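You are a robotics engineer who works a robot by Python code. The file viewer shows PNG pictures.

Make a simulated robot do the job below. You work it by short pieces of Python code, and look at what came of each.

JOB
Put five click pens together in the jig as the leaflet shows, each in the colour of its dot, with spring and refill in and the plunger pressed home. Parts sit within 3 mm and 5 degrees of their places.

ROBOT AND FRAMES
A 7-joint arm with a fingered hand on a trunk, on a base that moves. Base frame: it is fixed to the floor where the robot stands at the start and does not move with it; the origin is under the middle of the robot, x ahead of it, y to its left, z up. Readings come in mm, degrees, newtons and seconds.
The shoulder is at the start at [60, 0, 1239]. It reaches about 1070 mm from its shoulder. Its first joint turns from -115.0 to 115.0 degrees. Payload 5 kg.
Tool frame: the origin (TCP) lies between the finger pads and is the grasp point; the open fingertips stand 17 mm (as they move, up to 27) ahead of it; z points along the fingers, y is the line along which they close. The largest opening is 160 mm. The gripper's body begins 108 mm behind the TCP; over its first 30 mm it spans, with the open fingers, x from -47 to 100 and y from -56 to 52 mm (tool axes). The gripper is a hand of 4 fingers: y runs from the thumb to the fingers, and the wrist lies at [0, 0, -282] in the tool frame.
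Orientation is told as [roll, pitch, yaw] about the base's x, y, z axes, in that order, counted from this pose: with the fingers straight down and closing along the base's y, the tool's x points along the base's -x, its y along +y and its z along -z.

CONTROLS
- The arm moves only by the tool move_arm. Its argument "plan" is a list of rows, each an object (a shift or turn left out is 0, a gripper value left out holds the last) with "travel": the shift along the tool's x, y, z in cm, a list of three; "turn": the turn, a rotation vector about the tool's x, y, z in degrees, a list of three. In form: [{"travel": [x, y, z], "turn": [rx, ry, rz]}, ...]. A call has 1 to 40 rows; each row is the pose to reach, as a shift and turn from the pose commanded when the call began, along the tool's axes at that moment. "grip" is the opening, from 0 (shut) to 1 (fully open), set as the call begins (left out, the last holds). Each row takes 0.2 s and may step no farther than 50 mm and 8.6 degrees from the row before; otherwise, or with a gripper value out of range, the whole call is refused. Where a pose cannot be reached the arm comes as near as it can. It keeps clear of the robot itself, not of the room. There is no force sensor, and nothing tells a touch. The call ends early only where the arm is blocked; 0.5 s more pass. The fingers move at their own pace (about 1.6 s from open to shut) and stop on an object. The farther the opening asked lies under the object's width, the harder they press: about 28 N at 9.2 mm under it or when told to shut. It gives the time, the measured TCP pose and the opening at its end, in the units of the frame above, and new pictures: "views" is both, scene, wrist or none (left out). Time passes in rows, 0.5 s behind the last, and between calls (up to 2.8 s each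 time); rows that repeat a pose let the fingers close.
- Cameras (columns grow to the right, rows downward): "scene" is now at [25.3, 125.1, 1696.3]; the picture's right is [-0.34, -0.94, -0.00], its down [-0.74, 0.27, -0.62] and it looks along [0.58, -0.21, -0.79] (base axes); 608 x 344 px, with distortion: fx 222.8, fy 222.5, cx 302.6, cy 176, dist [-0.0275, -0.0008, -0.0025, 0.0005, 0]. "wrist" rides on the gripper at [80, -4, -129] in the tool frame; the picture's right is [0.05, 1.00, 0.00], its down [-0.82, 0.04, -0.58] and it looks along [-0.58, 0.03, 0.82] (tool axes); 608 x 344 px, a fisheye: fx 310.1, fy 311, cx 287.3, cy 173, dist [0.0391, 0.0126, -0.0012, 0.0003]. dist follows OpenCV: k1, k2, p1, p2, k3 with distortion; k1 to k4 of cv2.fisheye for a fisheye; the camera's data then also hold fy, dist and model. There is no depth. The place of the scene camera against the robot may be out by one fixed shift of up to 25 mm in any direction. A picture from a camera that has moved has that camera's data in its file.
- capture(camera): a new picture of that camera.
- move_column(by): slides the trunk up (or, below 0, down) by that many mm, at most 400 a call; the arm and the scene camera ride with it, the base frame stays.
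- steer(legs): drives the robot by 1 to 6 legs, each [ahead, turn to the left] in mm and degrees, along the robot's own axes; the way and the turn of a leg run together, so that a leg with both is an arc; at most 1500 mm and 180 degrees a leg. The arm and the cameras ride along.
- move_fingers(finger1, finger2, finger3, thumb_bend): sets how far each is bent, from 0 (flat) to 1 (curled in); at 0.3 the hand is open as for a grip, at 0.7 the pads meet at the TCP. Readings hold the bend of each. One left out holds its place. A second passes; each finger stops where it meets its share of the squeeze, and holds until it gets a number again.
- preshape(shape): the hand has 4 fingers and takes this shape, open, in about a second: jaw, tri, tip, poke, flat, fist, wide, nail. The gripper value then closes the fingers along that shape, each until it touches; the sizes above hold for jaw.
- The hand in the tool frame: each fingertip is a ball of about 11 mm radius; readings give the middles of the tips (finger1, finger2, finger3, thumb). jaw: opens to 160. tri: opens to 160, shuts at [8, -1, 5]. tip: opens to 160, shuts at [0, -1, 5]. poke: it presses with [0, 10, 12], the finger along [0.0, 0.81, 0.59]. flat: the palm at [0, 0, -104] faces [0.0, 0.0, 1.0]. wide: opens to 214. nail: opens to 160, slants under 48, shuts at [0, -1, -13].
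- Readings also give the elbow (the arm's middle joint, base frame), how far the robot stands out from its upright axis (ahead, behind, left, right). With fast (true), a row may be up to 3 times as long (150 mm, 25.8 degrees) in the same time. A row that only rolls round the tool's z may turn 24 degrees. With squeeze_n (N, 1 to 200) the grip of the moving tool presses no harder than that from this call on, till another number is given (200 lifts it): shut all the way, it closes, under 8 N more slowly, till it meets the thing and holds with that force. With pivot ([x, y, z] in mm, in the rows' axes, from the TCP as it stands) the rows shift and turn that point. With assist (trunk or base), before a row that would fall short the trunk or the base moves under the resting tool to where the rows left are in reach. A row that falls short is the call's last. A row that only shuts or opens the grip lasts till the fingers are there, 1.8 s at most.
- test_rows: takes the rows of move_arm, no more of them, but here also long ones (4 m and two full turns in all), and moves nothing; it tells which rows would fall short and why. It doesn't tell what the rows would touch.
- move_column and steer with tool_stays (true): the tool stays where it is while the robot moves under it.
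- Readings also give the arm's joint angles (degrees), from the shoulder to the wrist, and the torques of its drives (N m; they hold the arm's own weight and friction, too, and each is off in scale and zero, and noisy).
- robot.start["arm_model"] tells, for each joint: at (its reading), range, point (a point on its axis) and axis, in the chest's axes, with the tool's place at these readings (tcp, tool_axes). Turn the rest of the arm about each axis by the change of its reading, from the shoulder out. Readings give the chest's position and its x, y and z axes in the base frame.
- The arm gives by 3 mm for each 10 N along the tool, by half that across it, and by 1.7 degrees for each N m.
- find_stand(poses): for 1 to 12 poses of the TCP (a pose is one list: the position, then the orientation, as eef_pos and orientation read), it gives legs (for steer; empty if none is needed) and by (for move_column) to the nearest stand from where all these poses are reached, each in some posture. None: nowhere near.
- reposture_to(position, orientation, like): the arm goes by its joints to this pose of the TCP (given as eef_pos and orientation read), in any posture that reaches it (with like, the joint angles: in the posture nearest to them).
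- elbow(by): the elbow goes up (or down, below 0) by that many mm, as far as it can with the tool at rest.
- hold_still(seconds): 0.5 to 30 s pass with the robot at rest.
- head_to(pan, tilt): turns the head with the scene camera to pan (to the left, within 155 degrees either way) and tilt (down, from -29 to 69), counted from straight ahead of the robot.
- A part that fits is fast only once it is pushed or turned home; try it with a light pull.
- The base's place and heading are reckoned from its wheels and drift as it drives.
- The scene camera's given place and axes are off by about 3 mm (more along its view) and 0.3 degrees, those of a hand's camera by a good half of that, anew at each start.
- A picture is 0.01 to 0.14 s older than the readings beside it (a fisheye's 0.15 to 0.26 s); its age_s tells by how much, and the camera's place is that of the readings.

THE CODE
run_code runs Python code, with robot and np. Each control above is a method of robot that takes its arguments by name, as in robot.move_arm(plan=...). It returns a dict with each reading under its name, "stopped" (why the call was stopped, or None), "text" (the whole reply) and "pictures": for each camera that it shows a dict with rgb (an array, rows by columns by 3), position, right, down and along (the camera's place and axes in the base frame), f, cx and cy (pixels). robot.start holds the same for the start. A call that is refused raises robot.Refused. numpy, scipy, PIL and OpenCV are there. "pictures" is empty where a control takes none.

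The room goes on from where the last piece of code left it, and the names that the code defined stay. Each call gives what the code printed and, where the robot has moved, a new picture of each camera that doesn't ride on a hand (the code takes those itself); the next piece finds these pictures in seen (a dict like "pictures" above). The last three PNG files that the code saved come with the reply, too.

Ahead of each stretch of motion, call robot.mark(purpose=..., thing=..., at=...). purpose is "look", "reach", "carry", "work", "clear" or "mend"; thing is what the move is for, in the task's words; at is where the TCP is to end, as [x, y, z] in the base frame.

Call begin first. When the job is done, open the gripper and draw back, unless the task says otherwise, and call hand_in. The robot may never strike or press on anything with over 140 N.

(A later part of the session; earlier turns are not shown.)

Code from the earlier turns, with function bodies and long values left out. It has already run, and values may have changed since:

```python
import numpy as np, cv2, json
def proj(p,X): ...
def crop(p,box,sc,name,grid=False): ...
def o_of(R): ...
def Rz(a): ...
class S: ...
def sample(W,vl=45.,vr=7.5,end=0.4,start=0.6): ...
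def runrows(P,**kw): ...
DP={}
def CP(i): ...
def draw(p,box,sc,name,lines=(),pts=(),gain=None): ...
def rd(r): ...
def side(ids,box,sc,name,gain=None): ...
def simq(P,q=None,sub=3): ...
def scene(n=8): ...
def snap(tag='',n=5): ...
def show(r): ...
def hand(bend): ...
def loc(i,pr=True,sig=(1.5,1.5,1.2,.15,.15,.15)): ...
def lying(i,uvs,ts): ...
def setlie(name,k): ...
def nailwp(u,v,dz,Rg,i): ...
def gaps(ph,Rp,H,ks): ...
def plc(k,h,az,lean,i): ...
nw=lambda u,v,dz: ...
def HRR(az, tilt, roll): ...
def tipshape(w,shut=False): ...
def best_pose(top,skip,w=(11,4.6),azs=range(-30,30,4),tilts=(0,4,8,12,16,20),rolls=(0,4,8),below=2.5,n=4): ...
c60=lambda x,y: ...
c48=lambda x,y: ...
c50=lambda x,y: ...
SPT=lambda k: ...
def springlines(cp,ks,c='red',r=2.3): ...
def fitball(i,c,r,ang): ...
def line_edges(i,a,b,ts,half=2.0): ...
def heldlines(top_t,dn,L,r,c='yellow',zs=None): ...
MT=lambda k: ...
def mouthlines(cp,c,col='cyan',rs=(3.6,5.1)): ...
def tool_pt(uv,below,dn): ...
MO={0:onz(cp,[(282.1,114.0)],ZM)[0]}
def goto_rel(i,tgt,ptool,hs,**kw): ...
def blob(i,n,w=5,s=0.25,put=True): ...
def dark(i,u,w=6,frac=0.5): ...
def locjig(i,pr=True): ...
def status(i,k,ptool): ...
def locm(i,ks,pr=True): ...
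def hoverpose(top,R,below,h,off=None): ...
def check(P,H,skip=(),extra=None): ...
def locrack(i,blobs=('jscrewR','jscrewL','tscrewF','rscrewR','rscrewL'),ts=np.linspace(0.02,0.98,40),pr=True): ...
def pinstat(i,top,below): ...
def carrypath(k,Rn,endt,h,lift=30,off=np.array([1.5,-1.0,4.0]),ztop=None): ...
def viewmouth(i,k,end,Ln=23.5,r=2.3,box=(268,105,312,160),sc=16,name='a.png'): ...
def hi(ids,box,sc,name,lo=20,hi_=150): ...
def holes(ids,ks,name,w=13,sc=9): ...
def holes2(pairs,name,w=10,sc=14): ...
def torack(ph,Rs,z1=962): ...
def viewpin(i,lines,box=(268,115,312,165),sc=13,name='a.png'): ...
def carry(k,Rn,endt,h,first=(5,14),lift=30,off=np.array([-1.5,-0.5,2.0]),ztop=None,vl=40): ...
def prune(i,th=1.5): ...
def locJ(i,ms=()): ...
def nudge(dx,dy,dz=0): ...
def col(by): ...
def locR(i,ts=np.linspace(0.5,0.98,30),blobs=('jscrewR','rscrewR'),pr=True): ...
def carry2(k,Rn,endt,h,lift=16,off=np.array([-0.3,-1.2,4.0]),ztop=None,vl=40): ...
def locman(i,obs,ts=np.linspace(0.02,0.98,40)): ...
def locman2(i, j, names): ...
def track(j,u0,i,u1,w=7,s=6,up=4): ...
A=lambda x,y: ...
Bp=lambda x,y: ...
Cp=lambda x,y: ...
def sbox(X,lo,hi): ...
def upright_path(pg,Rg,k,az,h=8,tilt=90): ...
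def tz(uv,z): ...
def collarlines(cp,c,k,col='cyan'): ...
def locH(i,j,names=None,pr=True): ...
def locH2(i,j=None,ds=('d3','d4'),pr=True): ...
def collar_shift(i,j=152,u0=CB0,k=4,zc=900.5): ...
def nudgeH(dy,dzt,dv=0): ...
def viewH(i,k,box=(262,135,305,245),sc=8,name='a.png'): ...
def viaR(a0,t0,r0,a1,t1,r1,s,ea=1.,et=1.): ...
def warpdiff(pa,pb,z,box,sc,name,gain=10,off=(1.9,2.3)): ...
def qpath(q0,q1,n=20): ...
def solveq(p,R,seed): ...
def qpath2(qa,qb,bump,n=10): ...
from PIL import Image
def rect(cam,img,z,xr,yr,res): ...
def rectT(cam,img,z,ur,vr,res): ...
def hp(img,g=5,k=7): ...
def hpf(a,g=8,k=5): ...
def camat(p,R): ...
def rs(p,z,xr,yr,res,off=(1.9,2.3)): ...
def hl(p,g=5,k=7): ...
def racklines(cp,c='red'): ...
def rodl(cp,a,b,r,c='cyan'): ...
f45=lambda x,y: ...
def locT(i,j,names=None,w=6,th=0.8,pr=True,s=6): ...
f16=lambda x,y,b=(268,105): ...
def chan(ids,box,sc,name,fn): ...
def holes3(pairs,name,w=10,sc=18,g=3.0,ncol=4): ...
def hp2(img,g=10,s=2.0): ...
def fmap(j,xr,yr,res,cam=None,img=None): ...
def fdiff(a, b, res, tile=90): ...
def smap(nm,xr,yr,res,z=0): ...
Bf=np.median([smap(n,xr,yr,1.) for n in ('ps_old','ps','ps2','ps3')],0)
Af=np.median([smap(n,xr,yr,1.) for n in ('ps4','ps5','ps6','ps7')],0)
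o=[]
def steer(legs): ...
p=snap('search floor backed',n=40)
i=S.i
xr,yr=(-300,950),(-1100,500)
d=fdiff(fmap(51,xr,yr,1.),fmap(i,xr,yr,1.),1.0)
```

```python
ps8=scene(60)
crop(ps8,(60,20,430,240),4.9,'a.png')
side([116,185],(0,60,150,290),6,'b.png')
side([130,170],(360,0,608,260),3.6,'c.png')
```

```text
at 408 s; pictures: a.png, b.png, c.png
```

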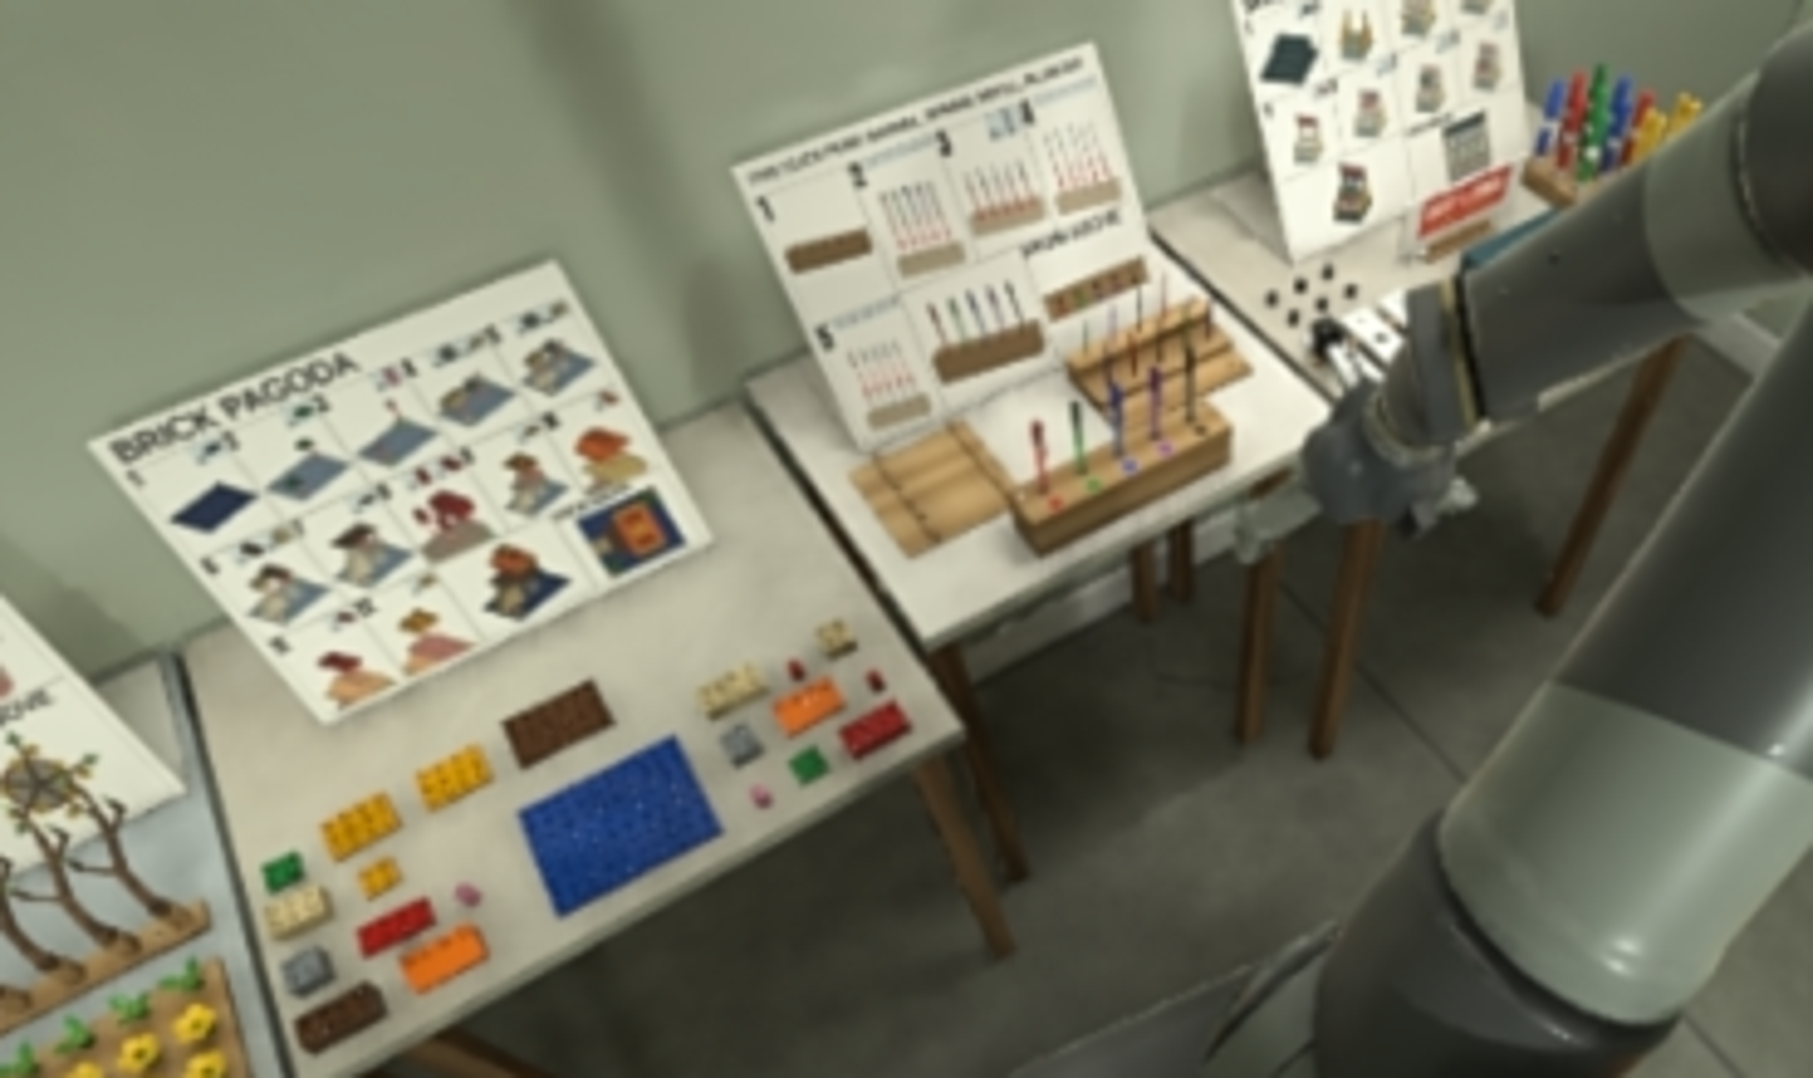

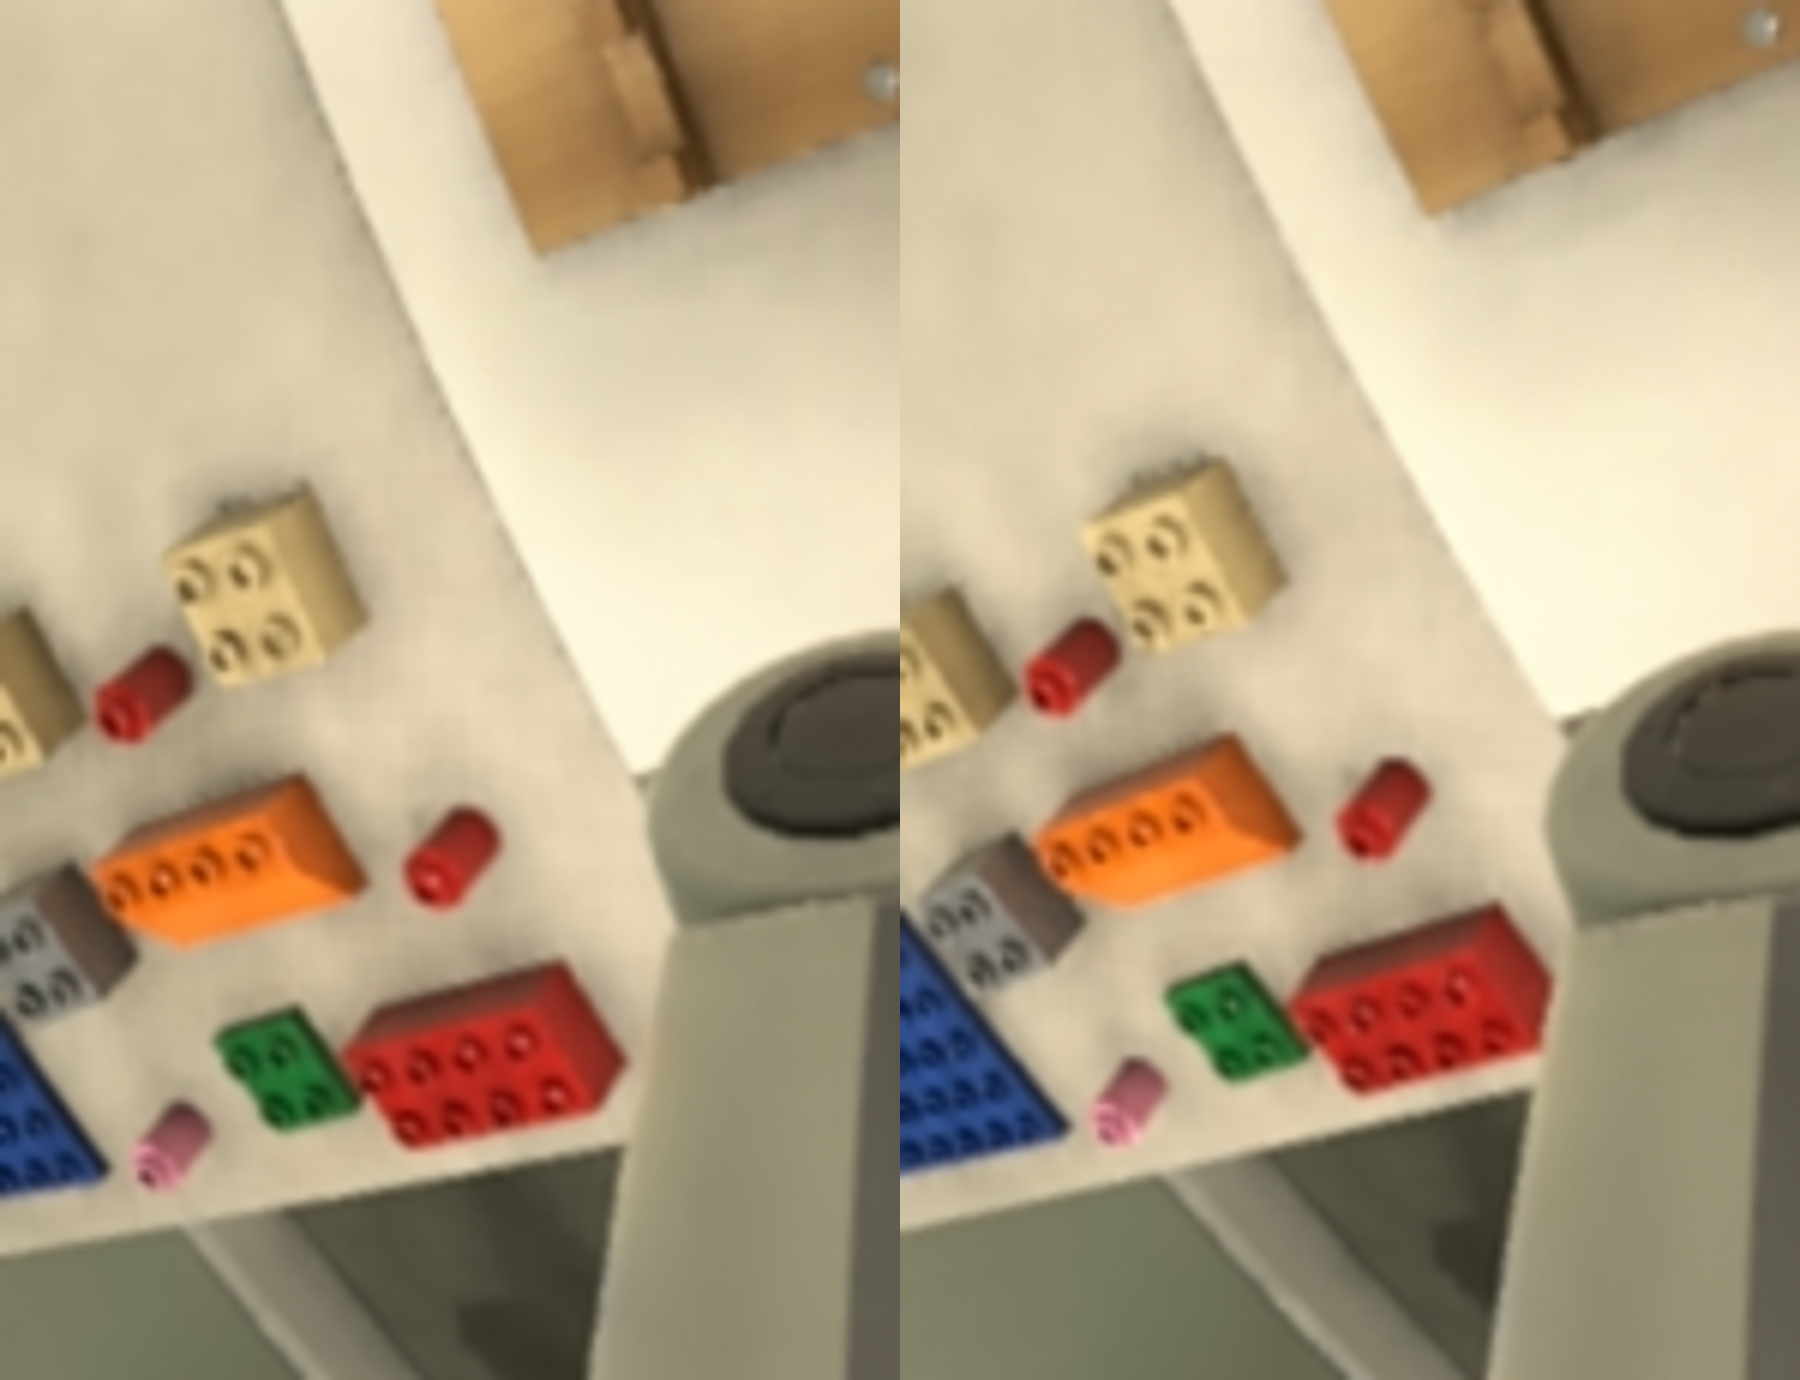

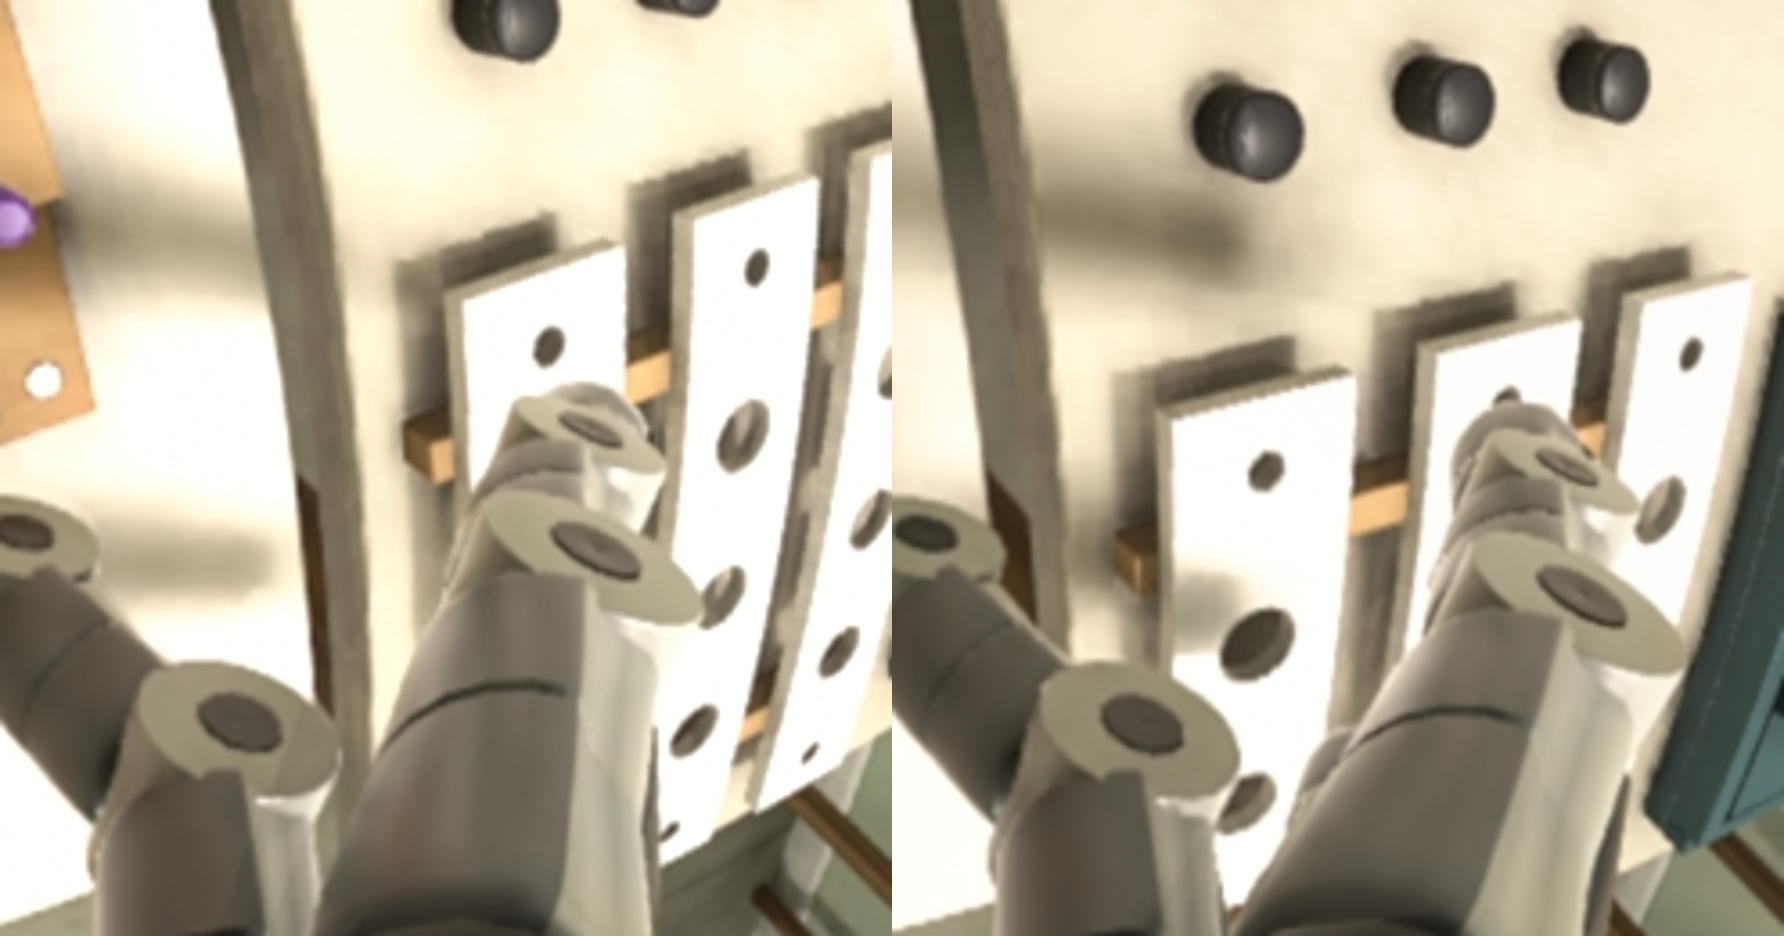

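```python
draw(S.pics[187],(245,10,345,68),17,'a.png',gain=1.0)
holes3([(187,2),(187,3),(187,4),(139,3),(185,3),(184,3),(116,3),(129,3),(167,3),(167,2),(167,1),(168,3)],'b.png',g=7)
ims=[]
for j in (139,116,177,185,167,187):
    u=proj(CP(j),MO[3])[0].round().astype(int);a=S.pics[j]['rgb'][u[1]-10:u[1]+10,u[0]-10:u[0]+10];ims.append(cv2.resize((255*(a/255.)**0.4).astype(np.uint8),None,fx=14,fy=14,interpolation=cv2.INTER_CUBIC))
Image.fromarray(np.hstack(ims)).save('c.png')
```

```text
at 408 s; pictures: a.png, b.png, c.png
```

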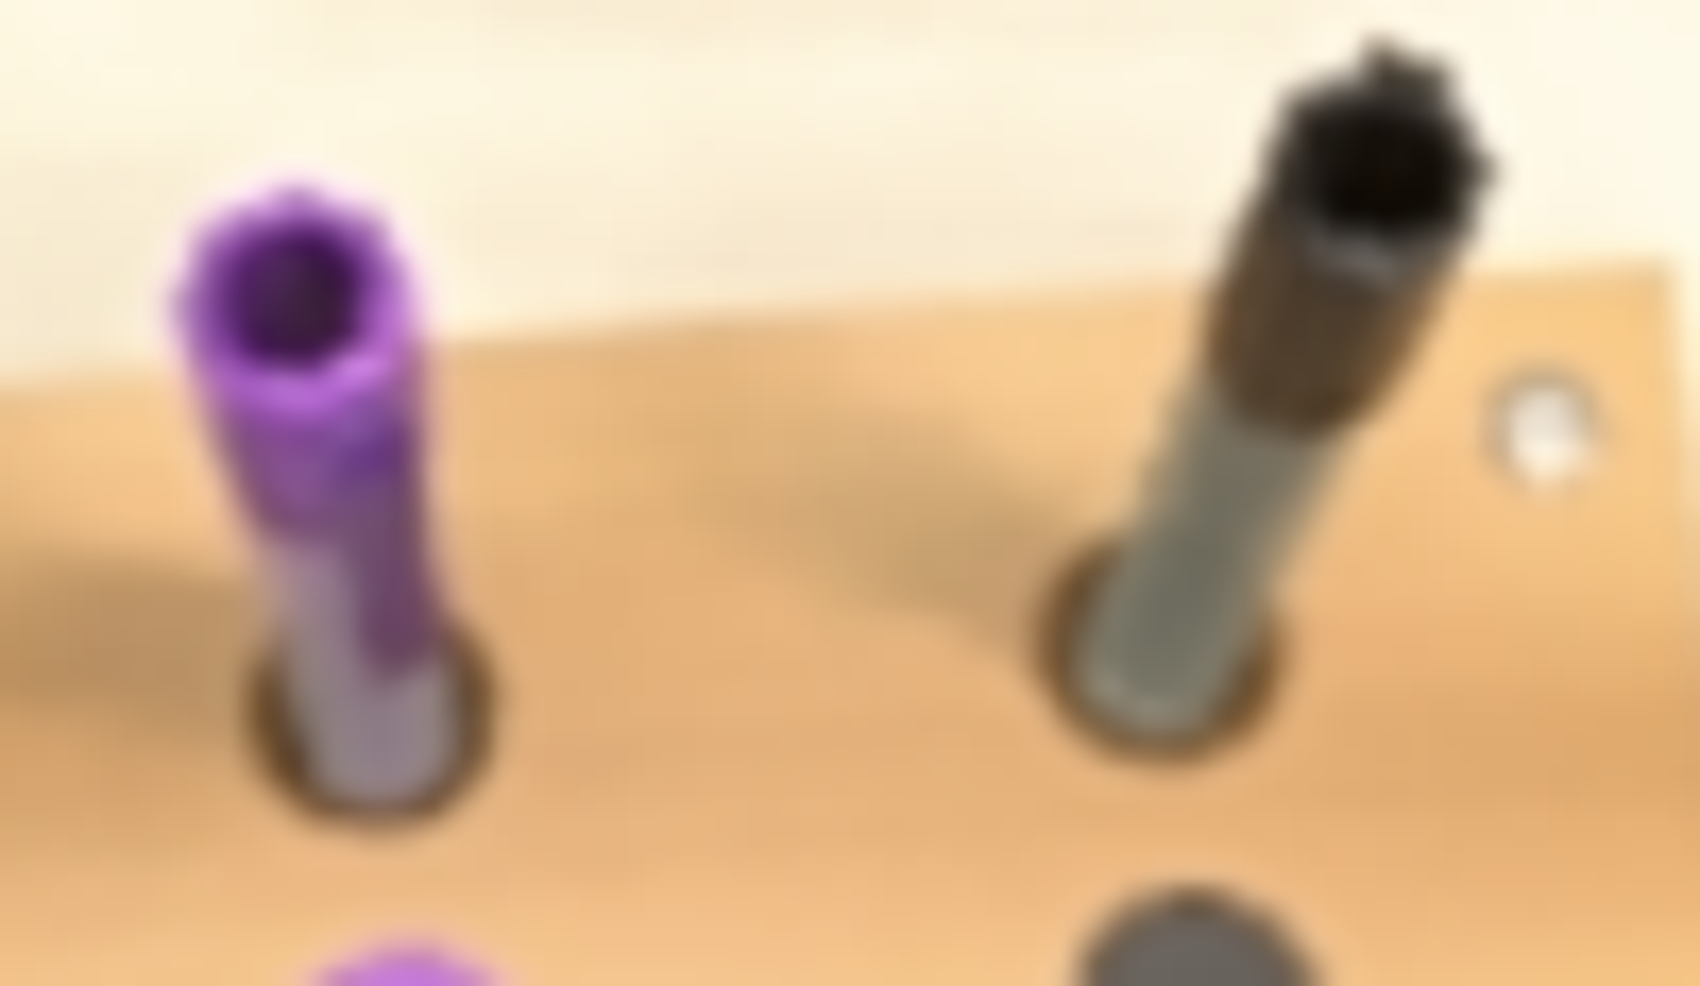

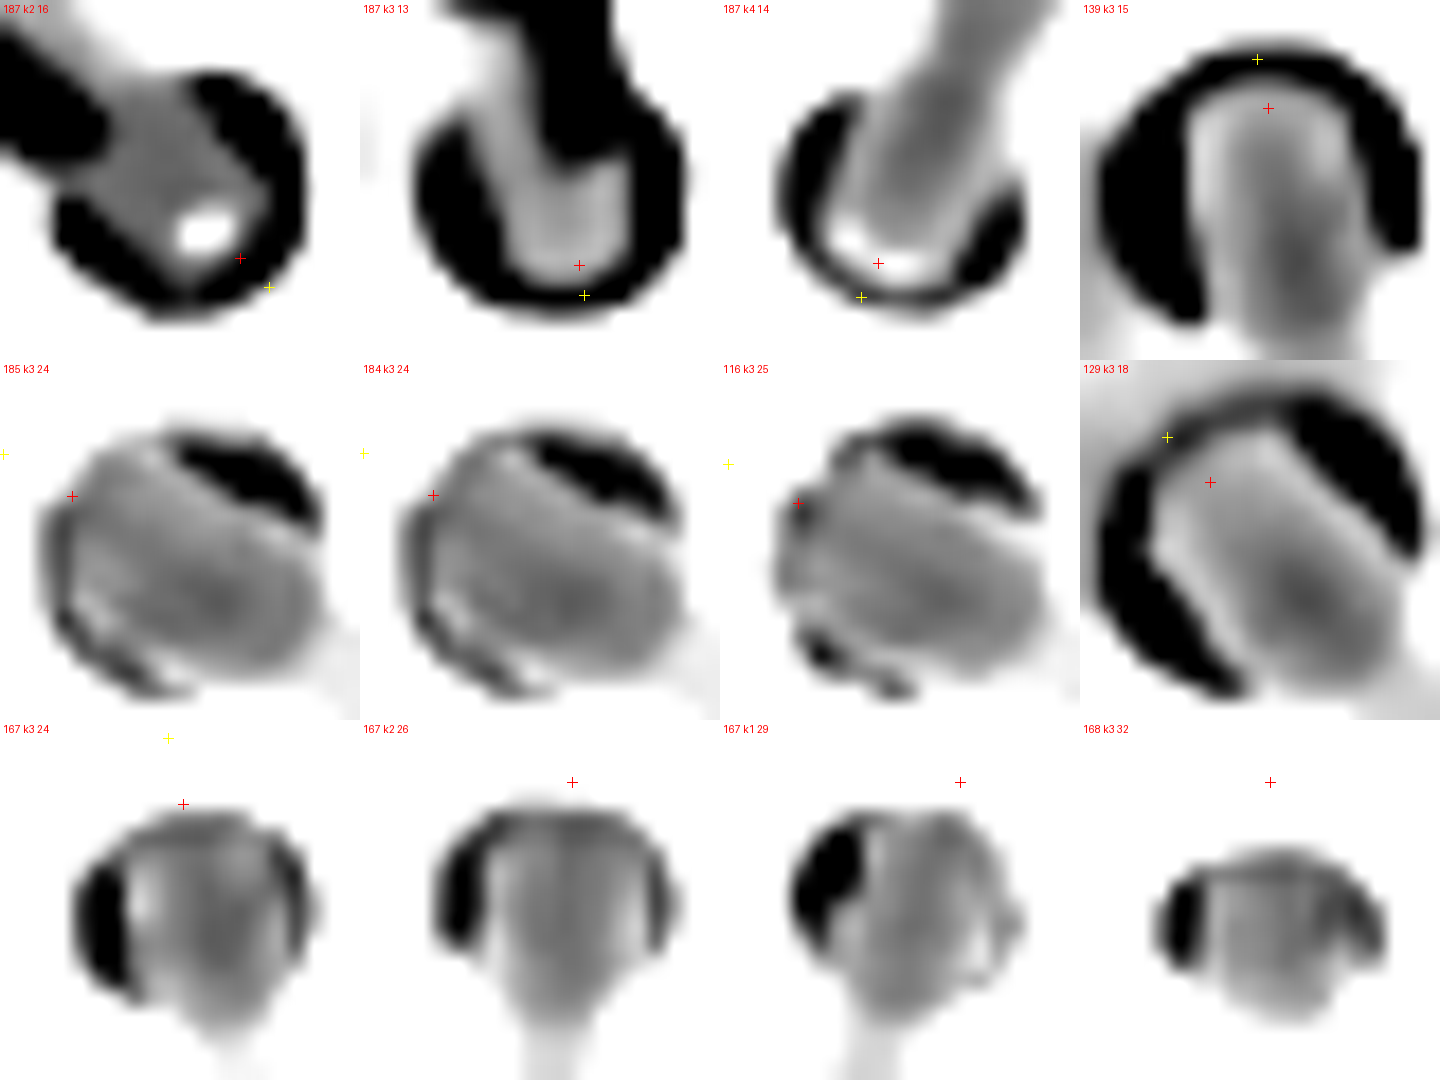

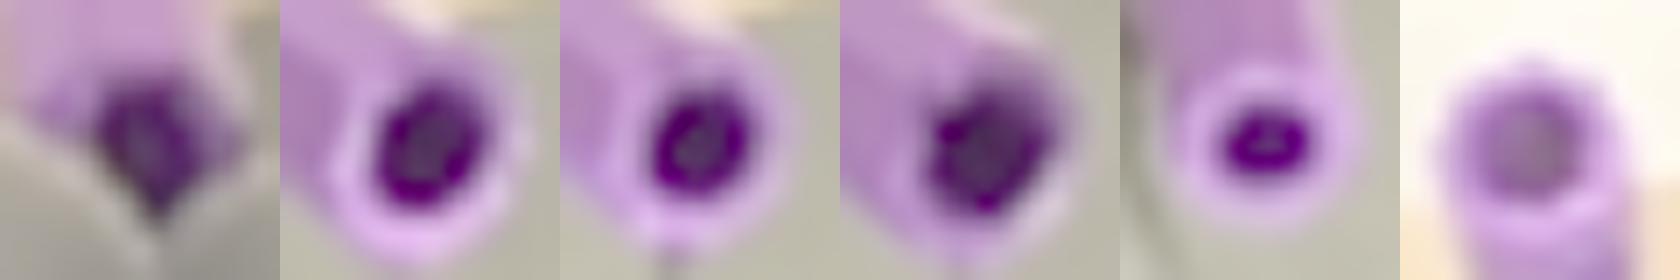

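```python
ps8=scene(100)
box=(215,115,375,235)
crop((np.clip(ps8['avg']/85.,0,1)**0.8*255).astype(np.uint8),box,11,'a.png')
crop(hp2(ps8['avg'],g=12),box,11,'b.png')
for j in (160,161,164,165): print(j,S.pics[j]['q'],np.round(o_of(S.pics[j]['R'])))
```

```text
160 [5.1, 66.2, -11.7, 69.6, -139.0, -64.1, 106.6] [  6.   9. -25.]
161 [6.3, 70.3, -10.7, 68.0, -140.0, -61.0, 104.9] [  6.   9. -25.]
164 [5.3, 65.5, -11.9, 71.0, -139.0, -63.4, 105.7] [  6.   9. -25.]
165 [57.4, 67.0, 11.6, 117.1, -31.9, -98.4, 112.1] [-30.  90. 161.]
at 408 s; pictures: a.png, b.png
```

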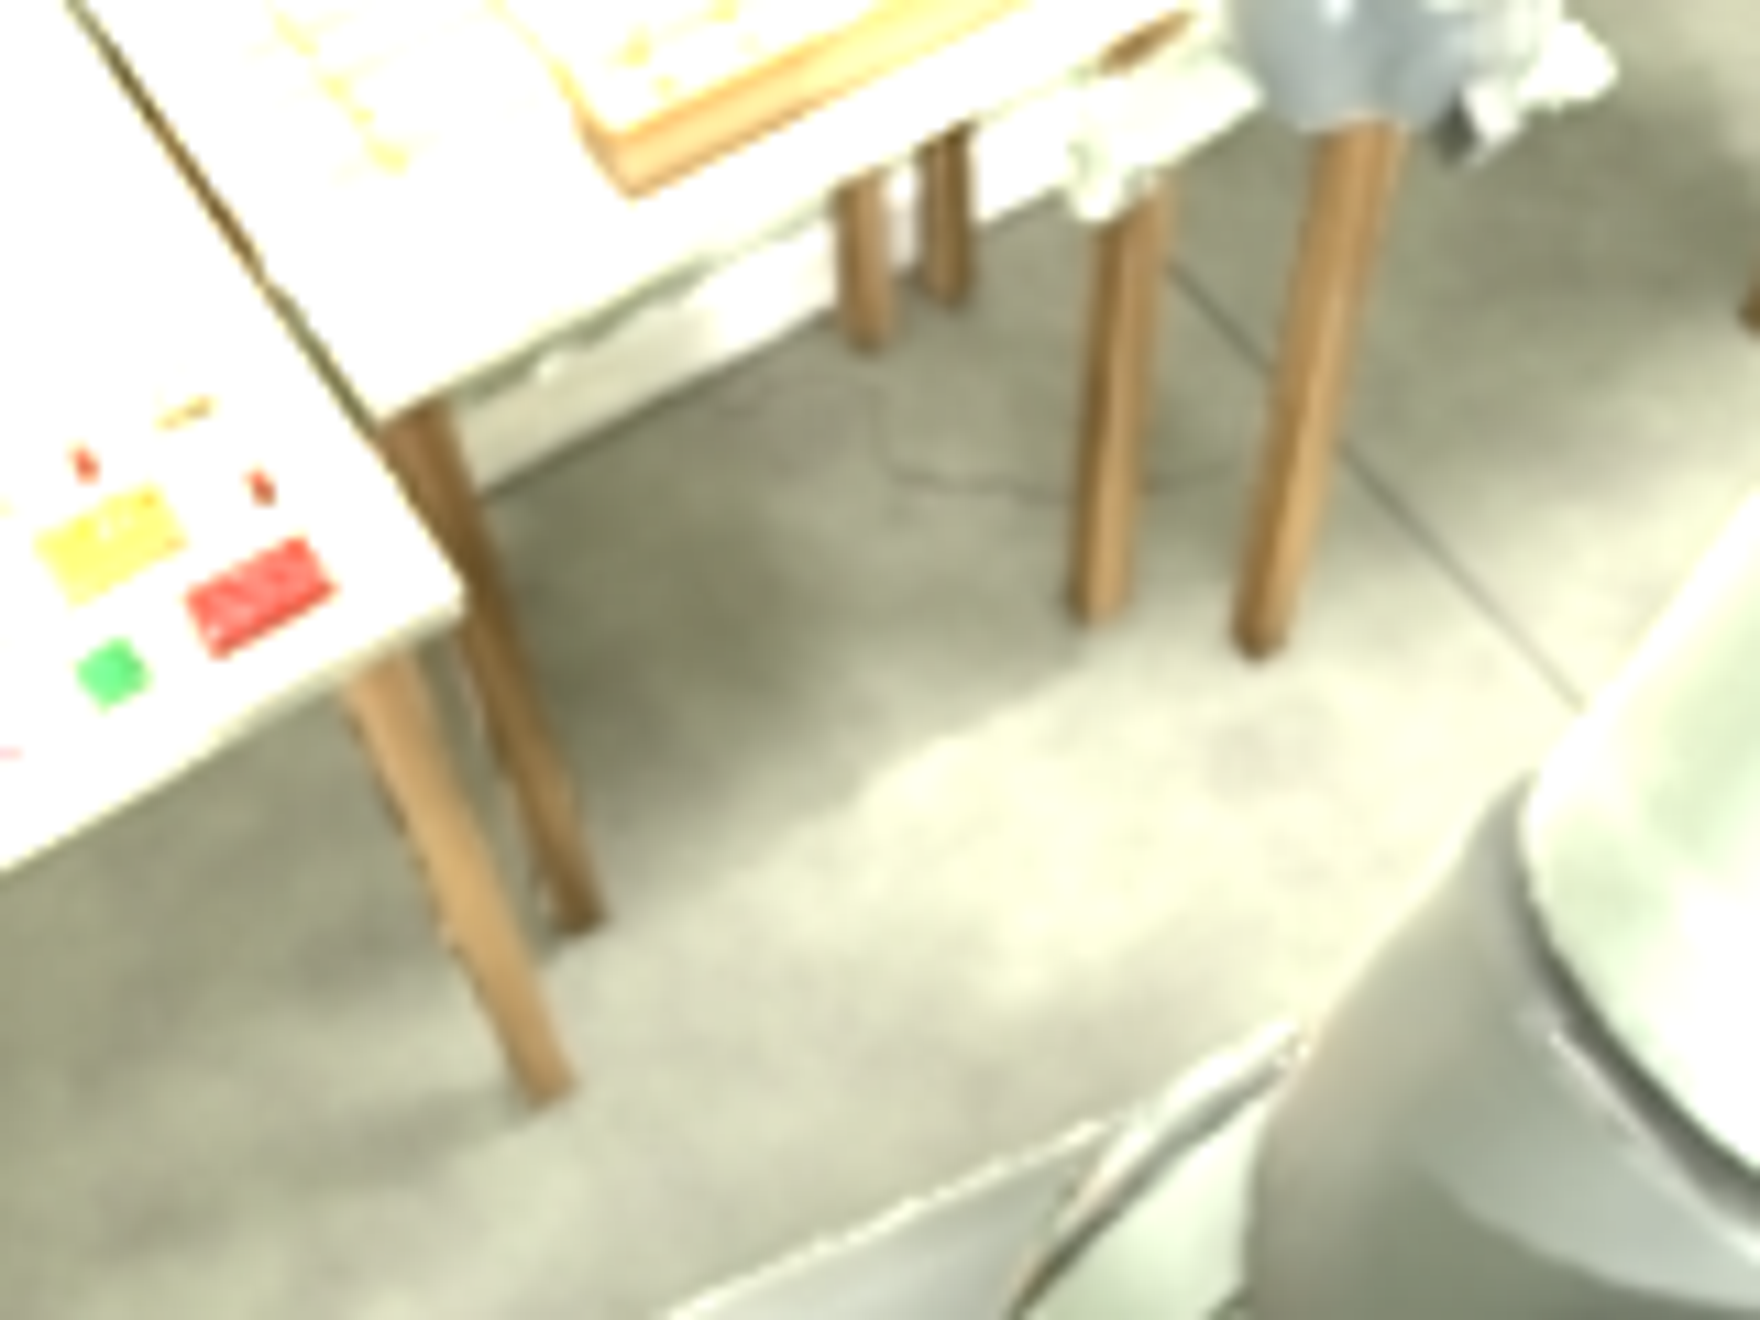

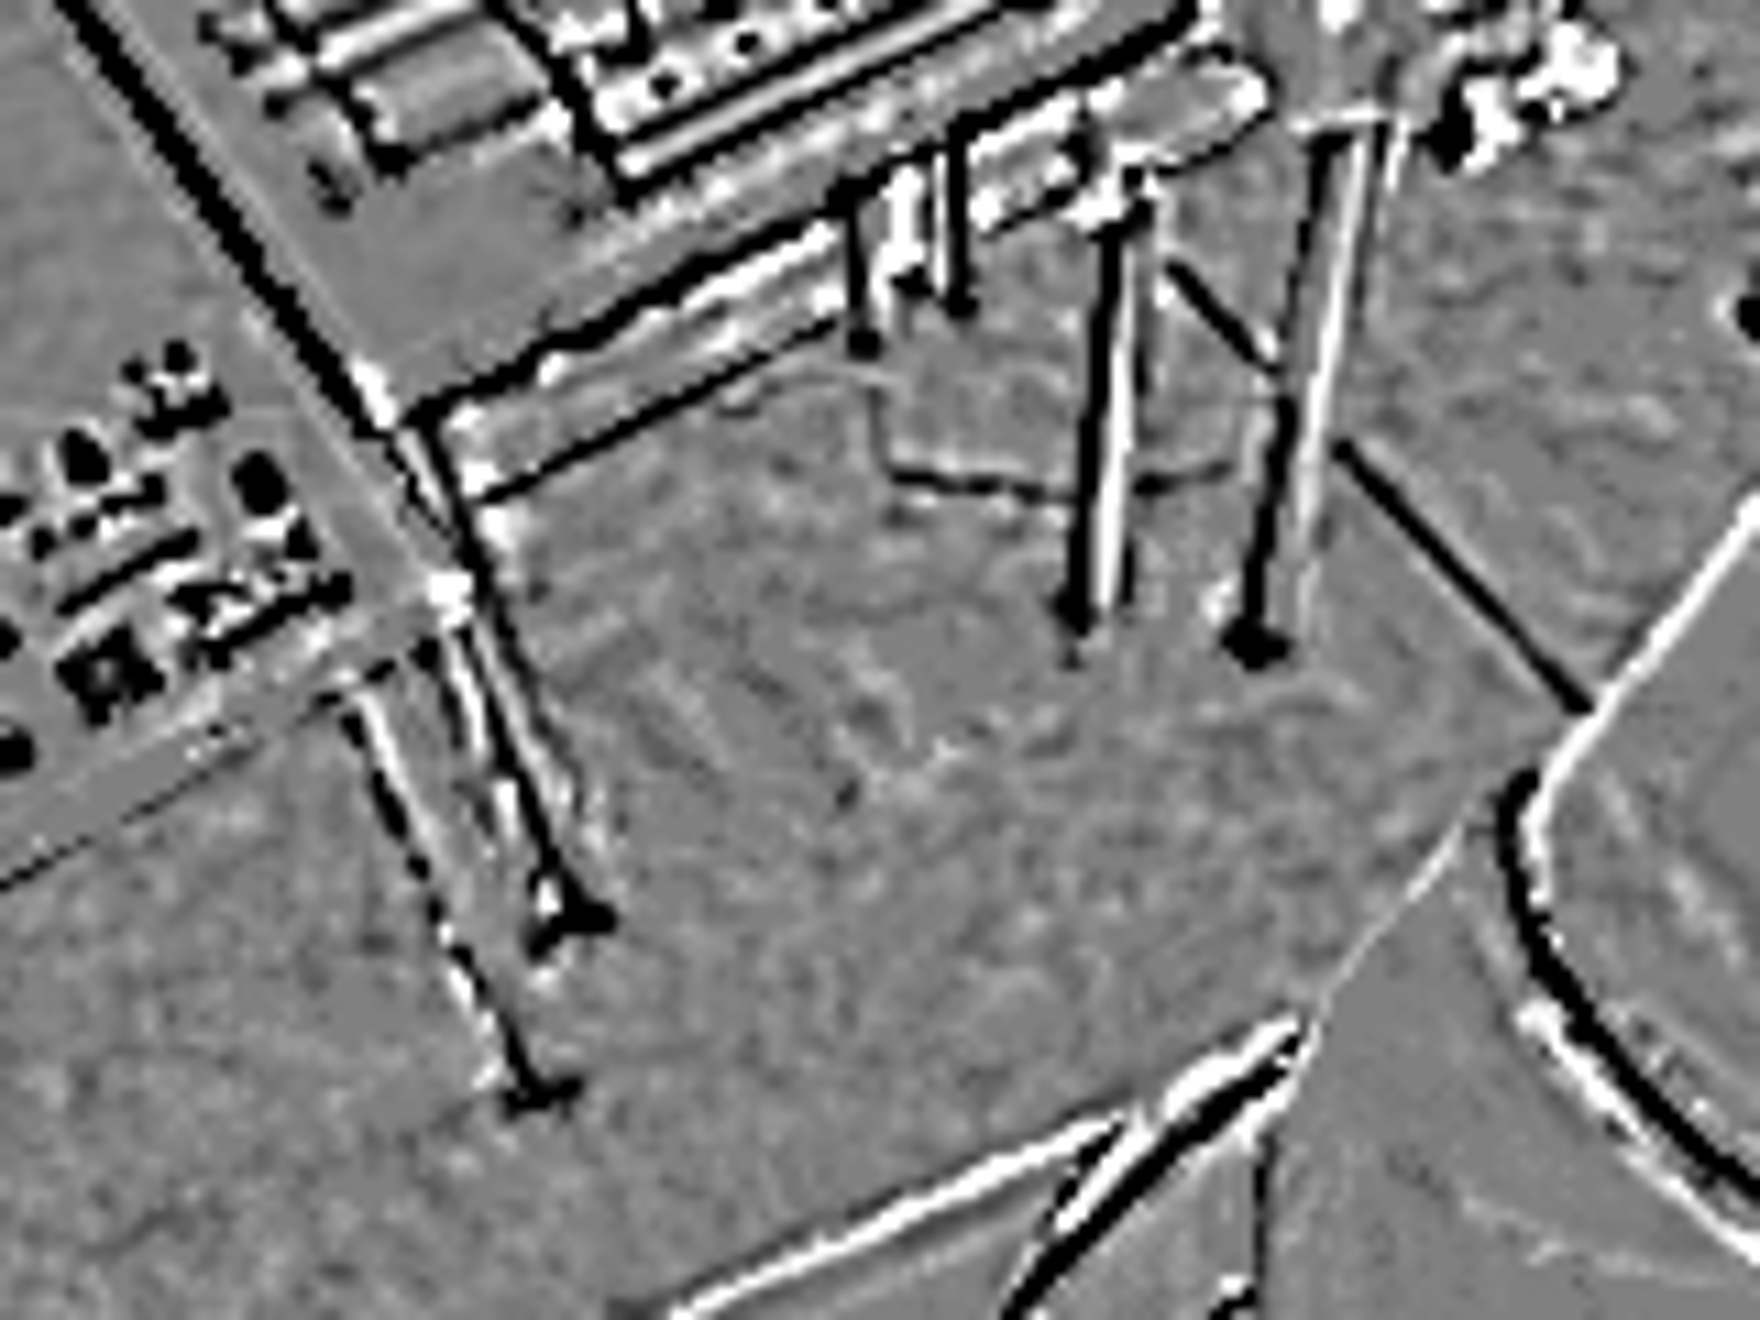

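```python
for az in (0,10,20):
  for tgt in ([400,-170,1000],[440,-170,1040],[440,-250,1060]):
    Rl=HRR(az,62,0);pl=np.array(tgt,float);P=sample([(pl,Rl)]);Q=simq(P);print(az,tgt,len(P),Q[-1].round(),np.abs(np.diff(np.vstack([S.last['joint angles'],Q]),axis=0)).max(0).round())
```

```text
0 [400, -170, 1000] 7 [ 66.  43.  38. 137. -10. -51.  81.] [ 3.  3.  3.  3.  6. 12.  3.]
0 [440, -170, 1040] 7 [ 63.  38.  41. 133. -10. -43.  83.] [ 3.  2.  2.  2.  5. 11.  3.]
0 [440, -250, 1060] 7 [ 80.  43.  51. 126. -24. -29.  79.] [2. 2. 2. 1. 2. 8. 2.]
10 [400, -170, 1000] 7 [ 80.  51.  48. 133. -30. -36.  74.] [2. 4. 1. 2. 1. 9. 1.]
10 [440, -170, 1040] 7 [ 78.  48.  53. 129. -29. -29.  76.] [2. 3. 2. 1. 1. 8. 1.]
10 [440, -250, 1060] 7 [ 93.  59.  65. 121. -40. -10.  66.] [4. 5. 4. 1. 2. 5. 1.]
20 [400, -170, 1000] 7 [ 93.  66.  62. 128. -48. -12.  62.] [4. 7. 4. 2. 4. 6. 2.]
20 [440, -170, 1040] 7 [ 90.  64.  66. 123. -44.  -7.  61.] [4. 6. 4. 1. 3. 5. 2.]
20 [440, -250, 1060] 7 [ 98.  74.  75. 114. -45.  13.  44.] [6. 8. 6. 2. 3. 2. 5.]
at 408 s; pictures: none, as the robot has not moved
```

```python
Rl=HRR(6,60,0);pl=np.array([395,-185,990.]);P=sample([(pl,Rl)]);check(P,tipshape(110))
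robot.mark(purpose='mend',thing='lost spring',at=[395.,-185.,590.])
rd(runrows(P));col(-400);S.last=robot.hold_still(seconds=0.5);p=snap('under table',n=40);i=S.i;DP[i]=DP[186].copy()
crop((255*(p['rgb']/255.)**0.7).astype(np.uint8),(0,0,608,344),3,'a.png');crop(hp2(p['rgb'],g=12),(0,0,608,344),3,'b.png')
```

```text
q range [ 76.  34.  44. 127. -33. -39.  75.] [ 78.  48.  47. 134. -25.   7.  78.] max step [ 1.1  3.6  1.3  2.7  2.5 11.6  2. ]
6 rows; nearest: [(195.6, 'bar0', 'thtip', 5), (201.2, 'bar1', 'thtip', 5), (203.8, 'bar3', 'f2tip', 5), (206.6, 'bar2', 'f2tip', 5)]
every row is in reach
t 409.5 stop None T [ 359.4 -246.7  993.5] w 109.2 q [75.6, 47.7, 43.6, 133.9, -23.8, -39.2, 75.5] chest 1225.9
   err [2.7 6.5 3.5] [-0.04 -0.1   0.61]
t 409.5 stop None T [ 359.4 -246.7  993.5] w 109.2 q [75.6, 47.7, 43.6, 133.9, -23.8, -39.2, 75.5] chest 1225.9
   err [2.7 6.5 3.5] [-0.04 -0.1   0.61]
   tips [[29.8, 123.7, -14.6], [0.1, 66.2, 6.6], [-30.3, 122.2, -11.9], [-0.3, -67.2, 3.1]] [0.02, 0.42, 0.03, 0.43] tq [0.19, -17.17, 8.0, -3.76, -0.59, -1.6, 0.18]
t 414.8 stop None T [ 358.1 -245.   595.1] w 109.2 q [75.2, 47.4, 43.2, 134.0, -24.1, -39.6, 76.3] chest 825.0
   err [1.1 8.  5.1] [ 0.02 -0.2   0.5 ]
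pic 189 under table
at 415 s; pictures: scene, a.png, b.png
```

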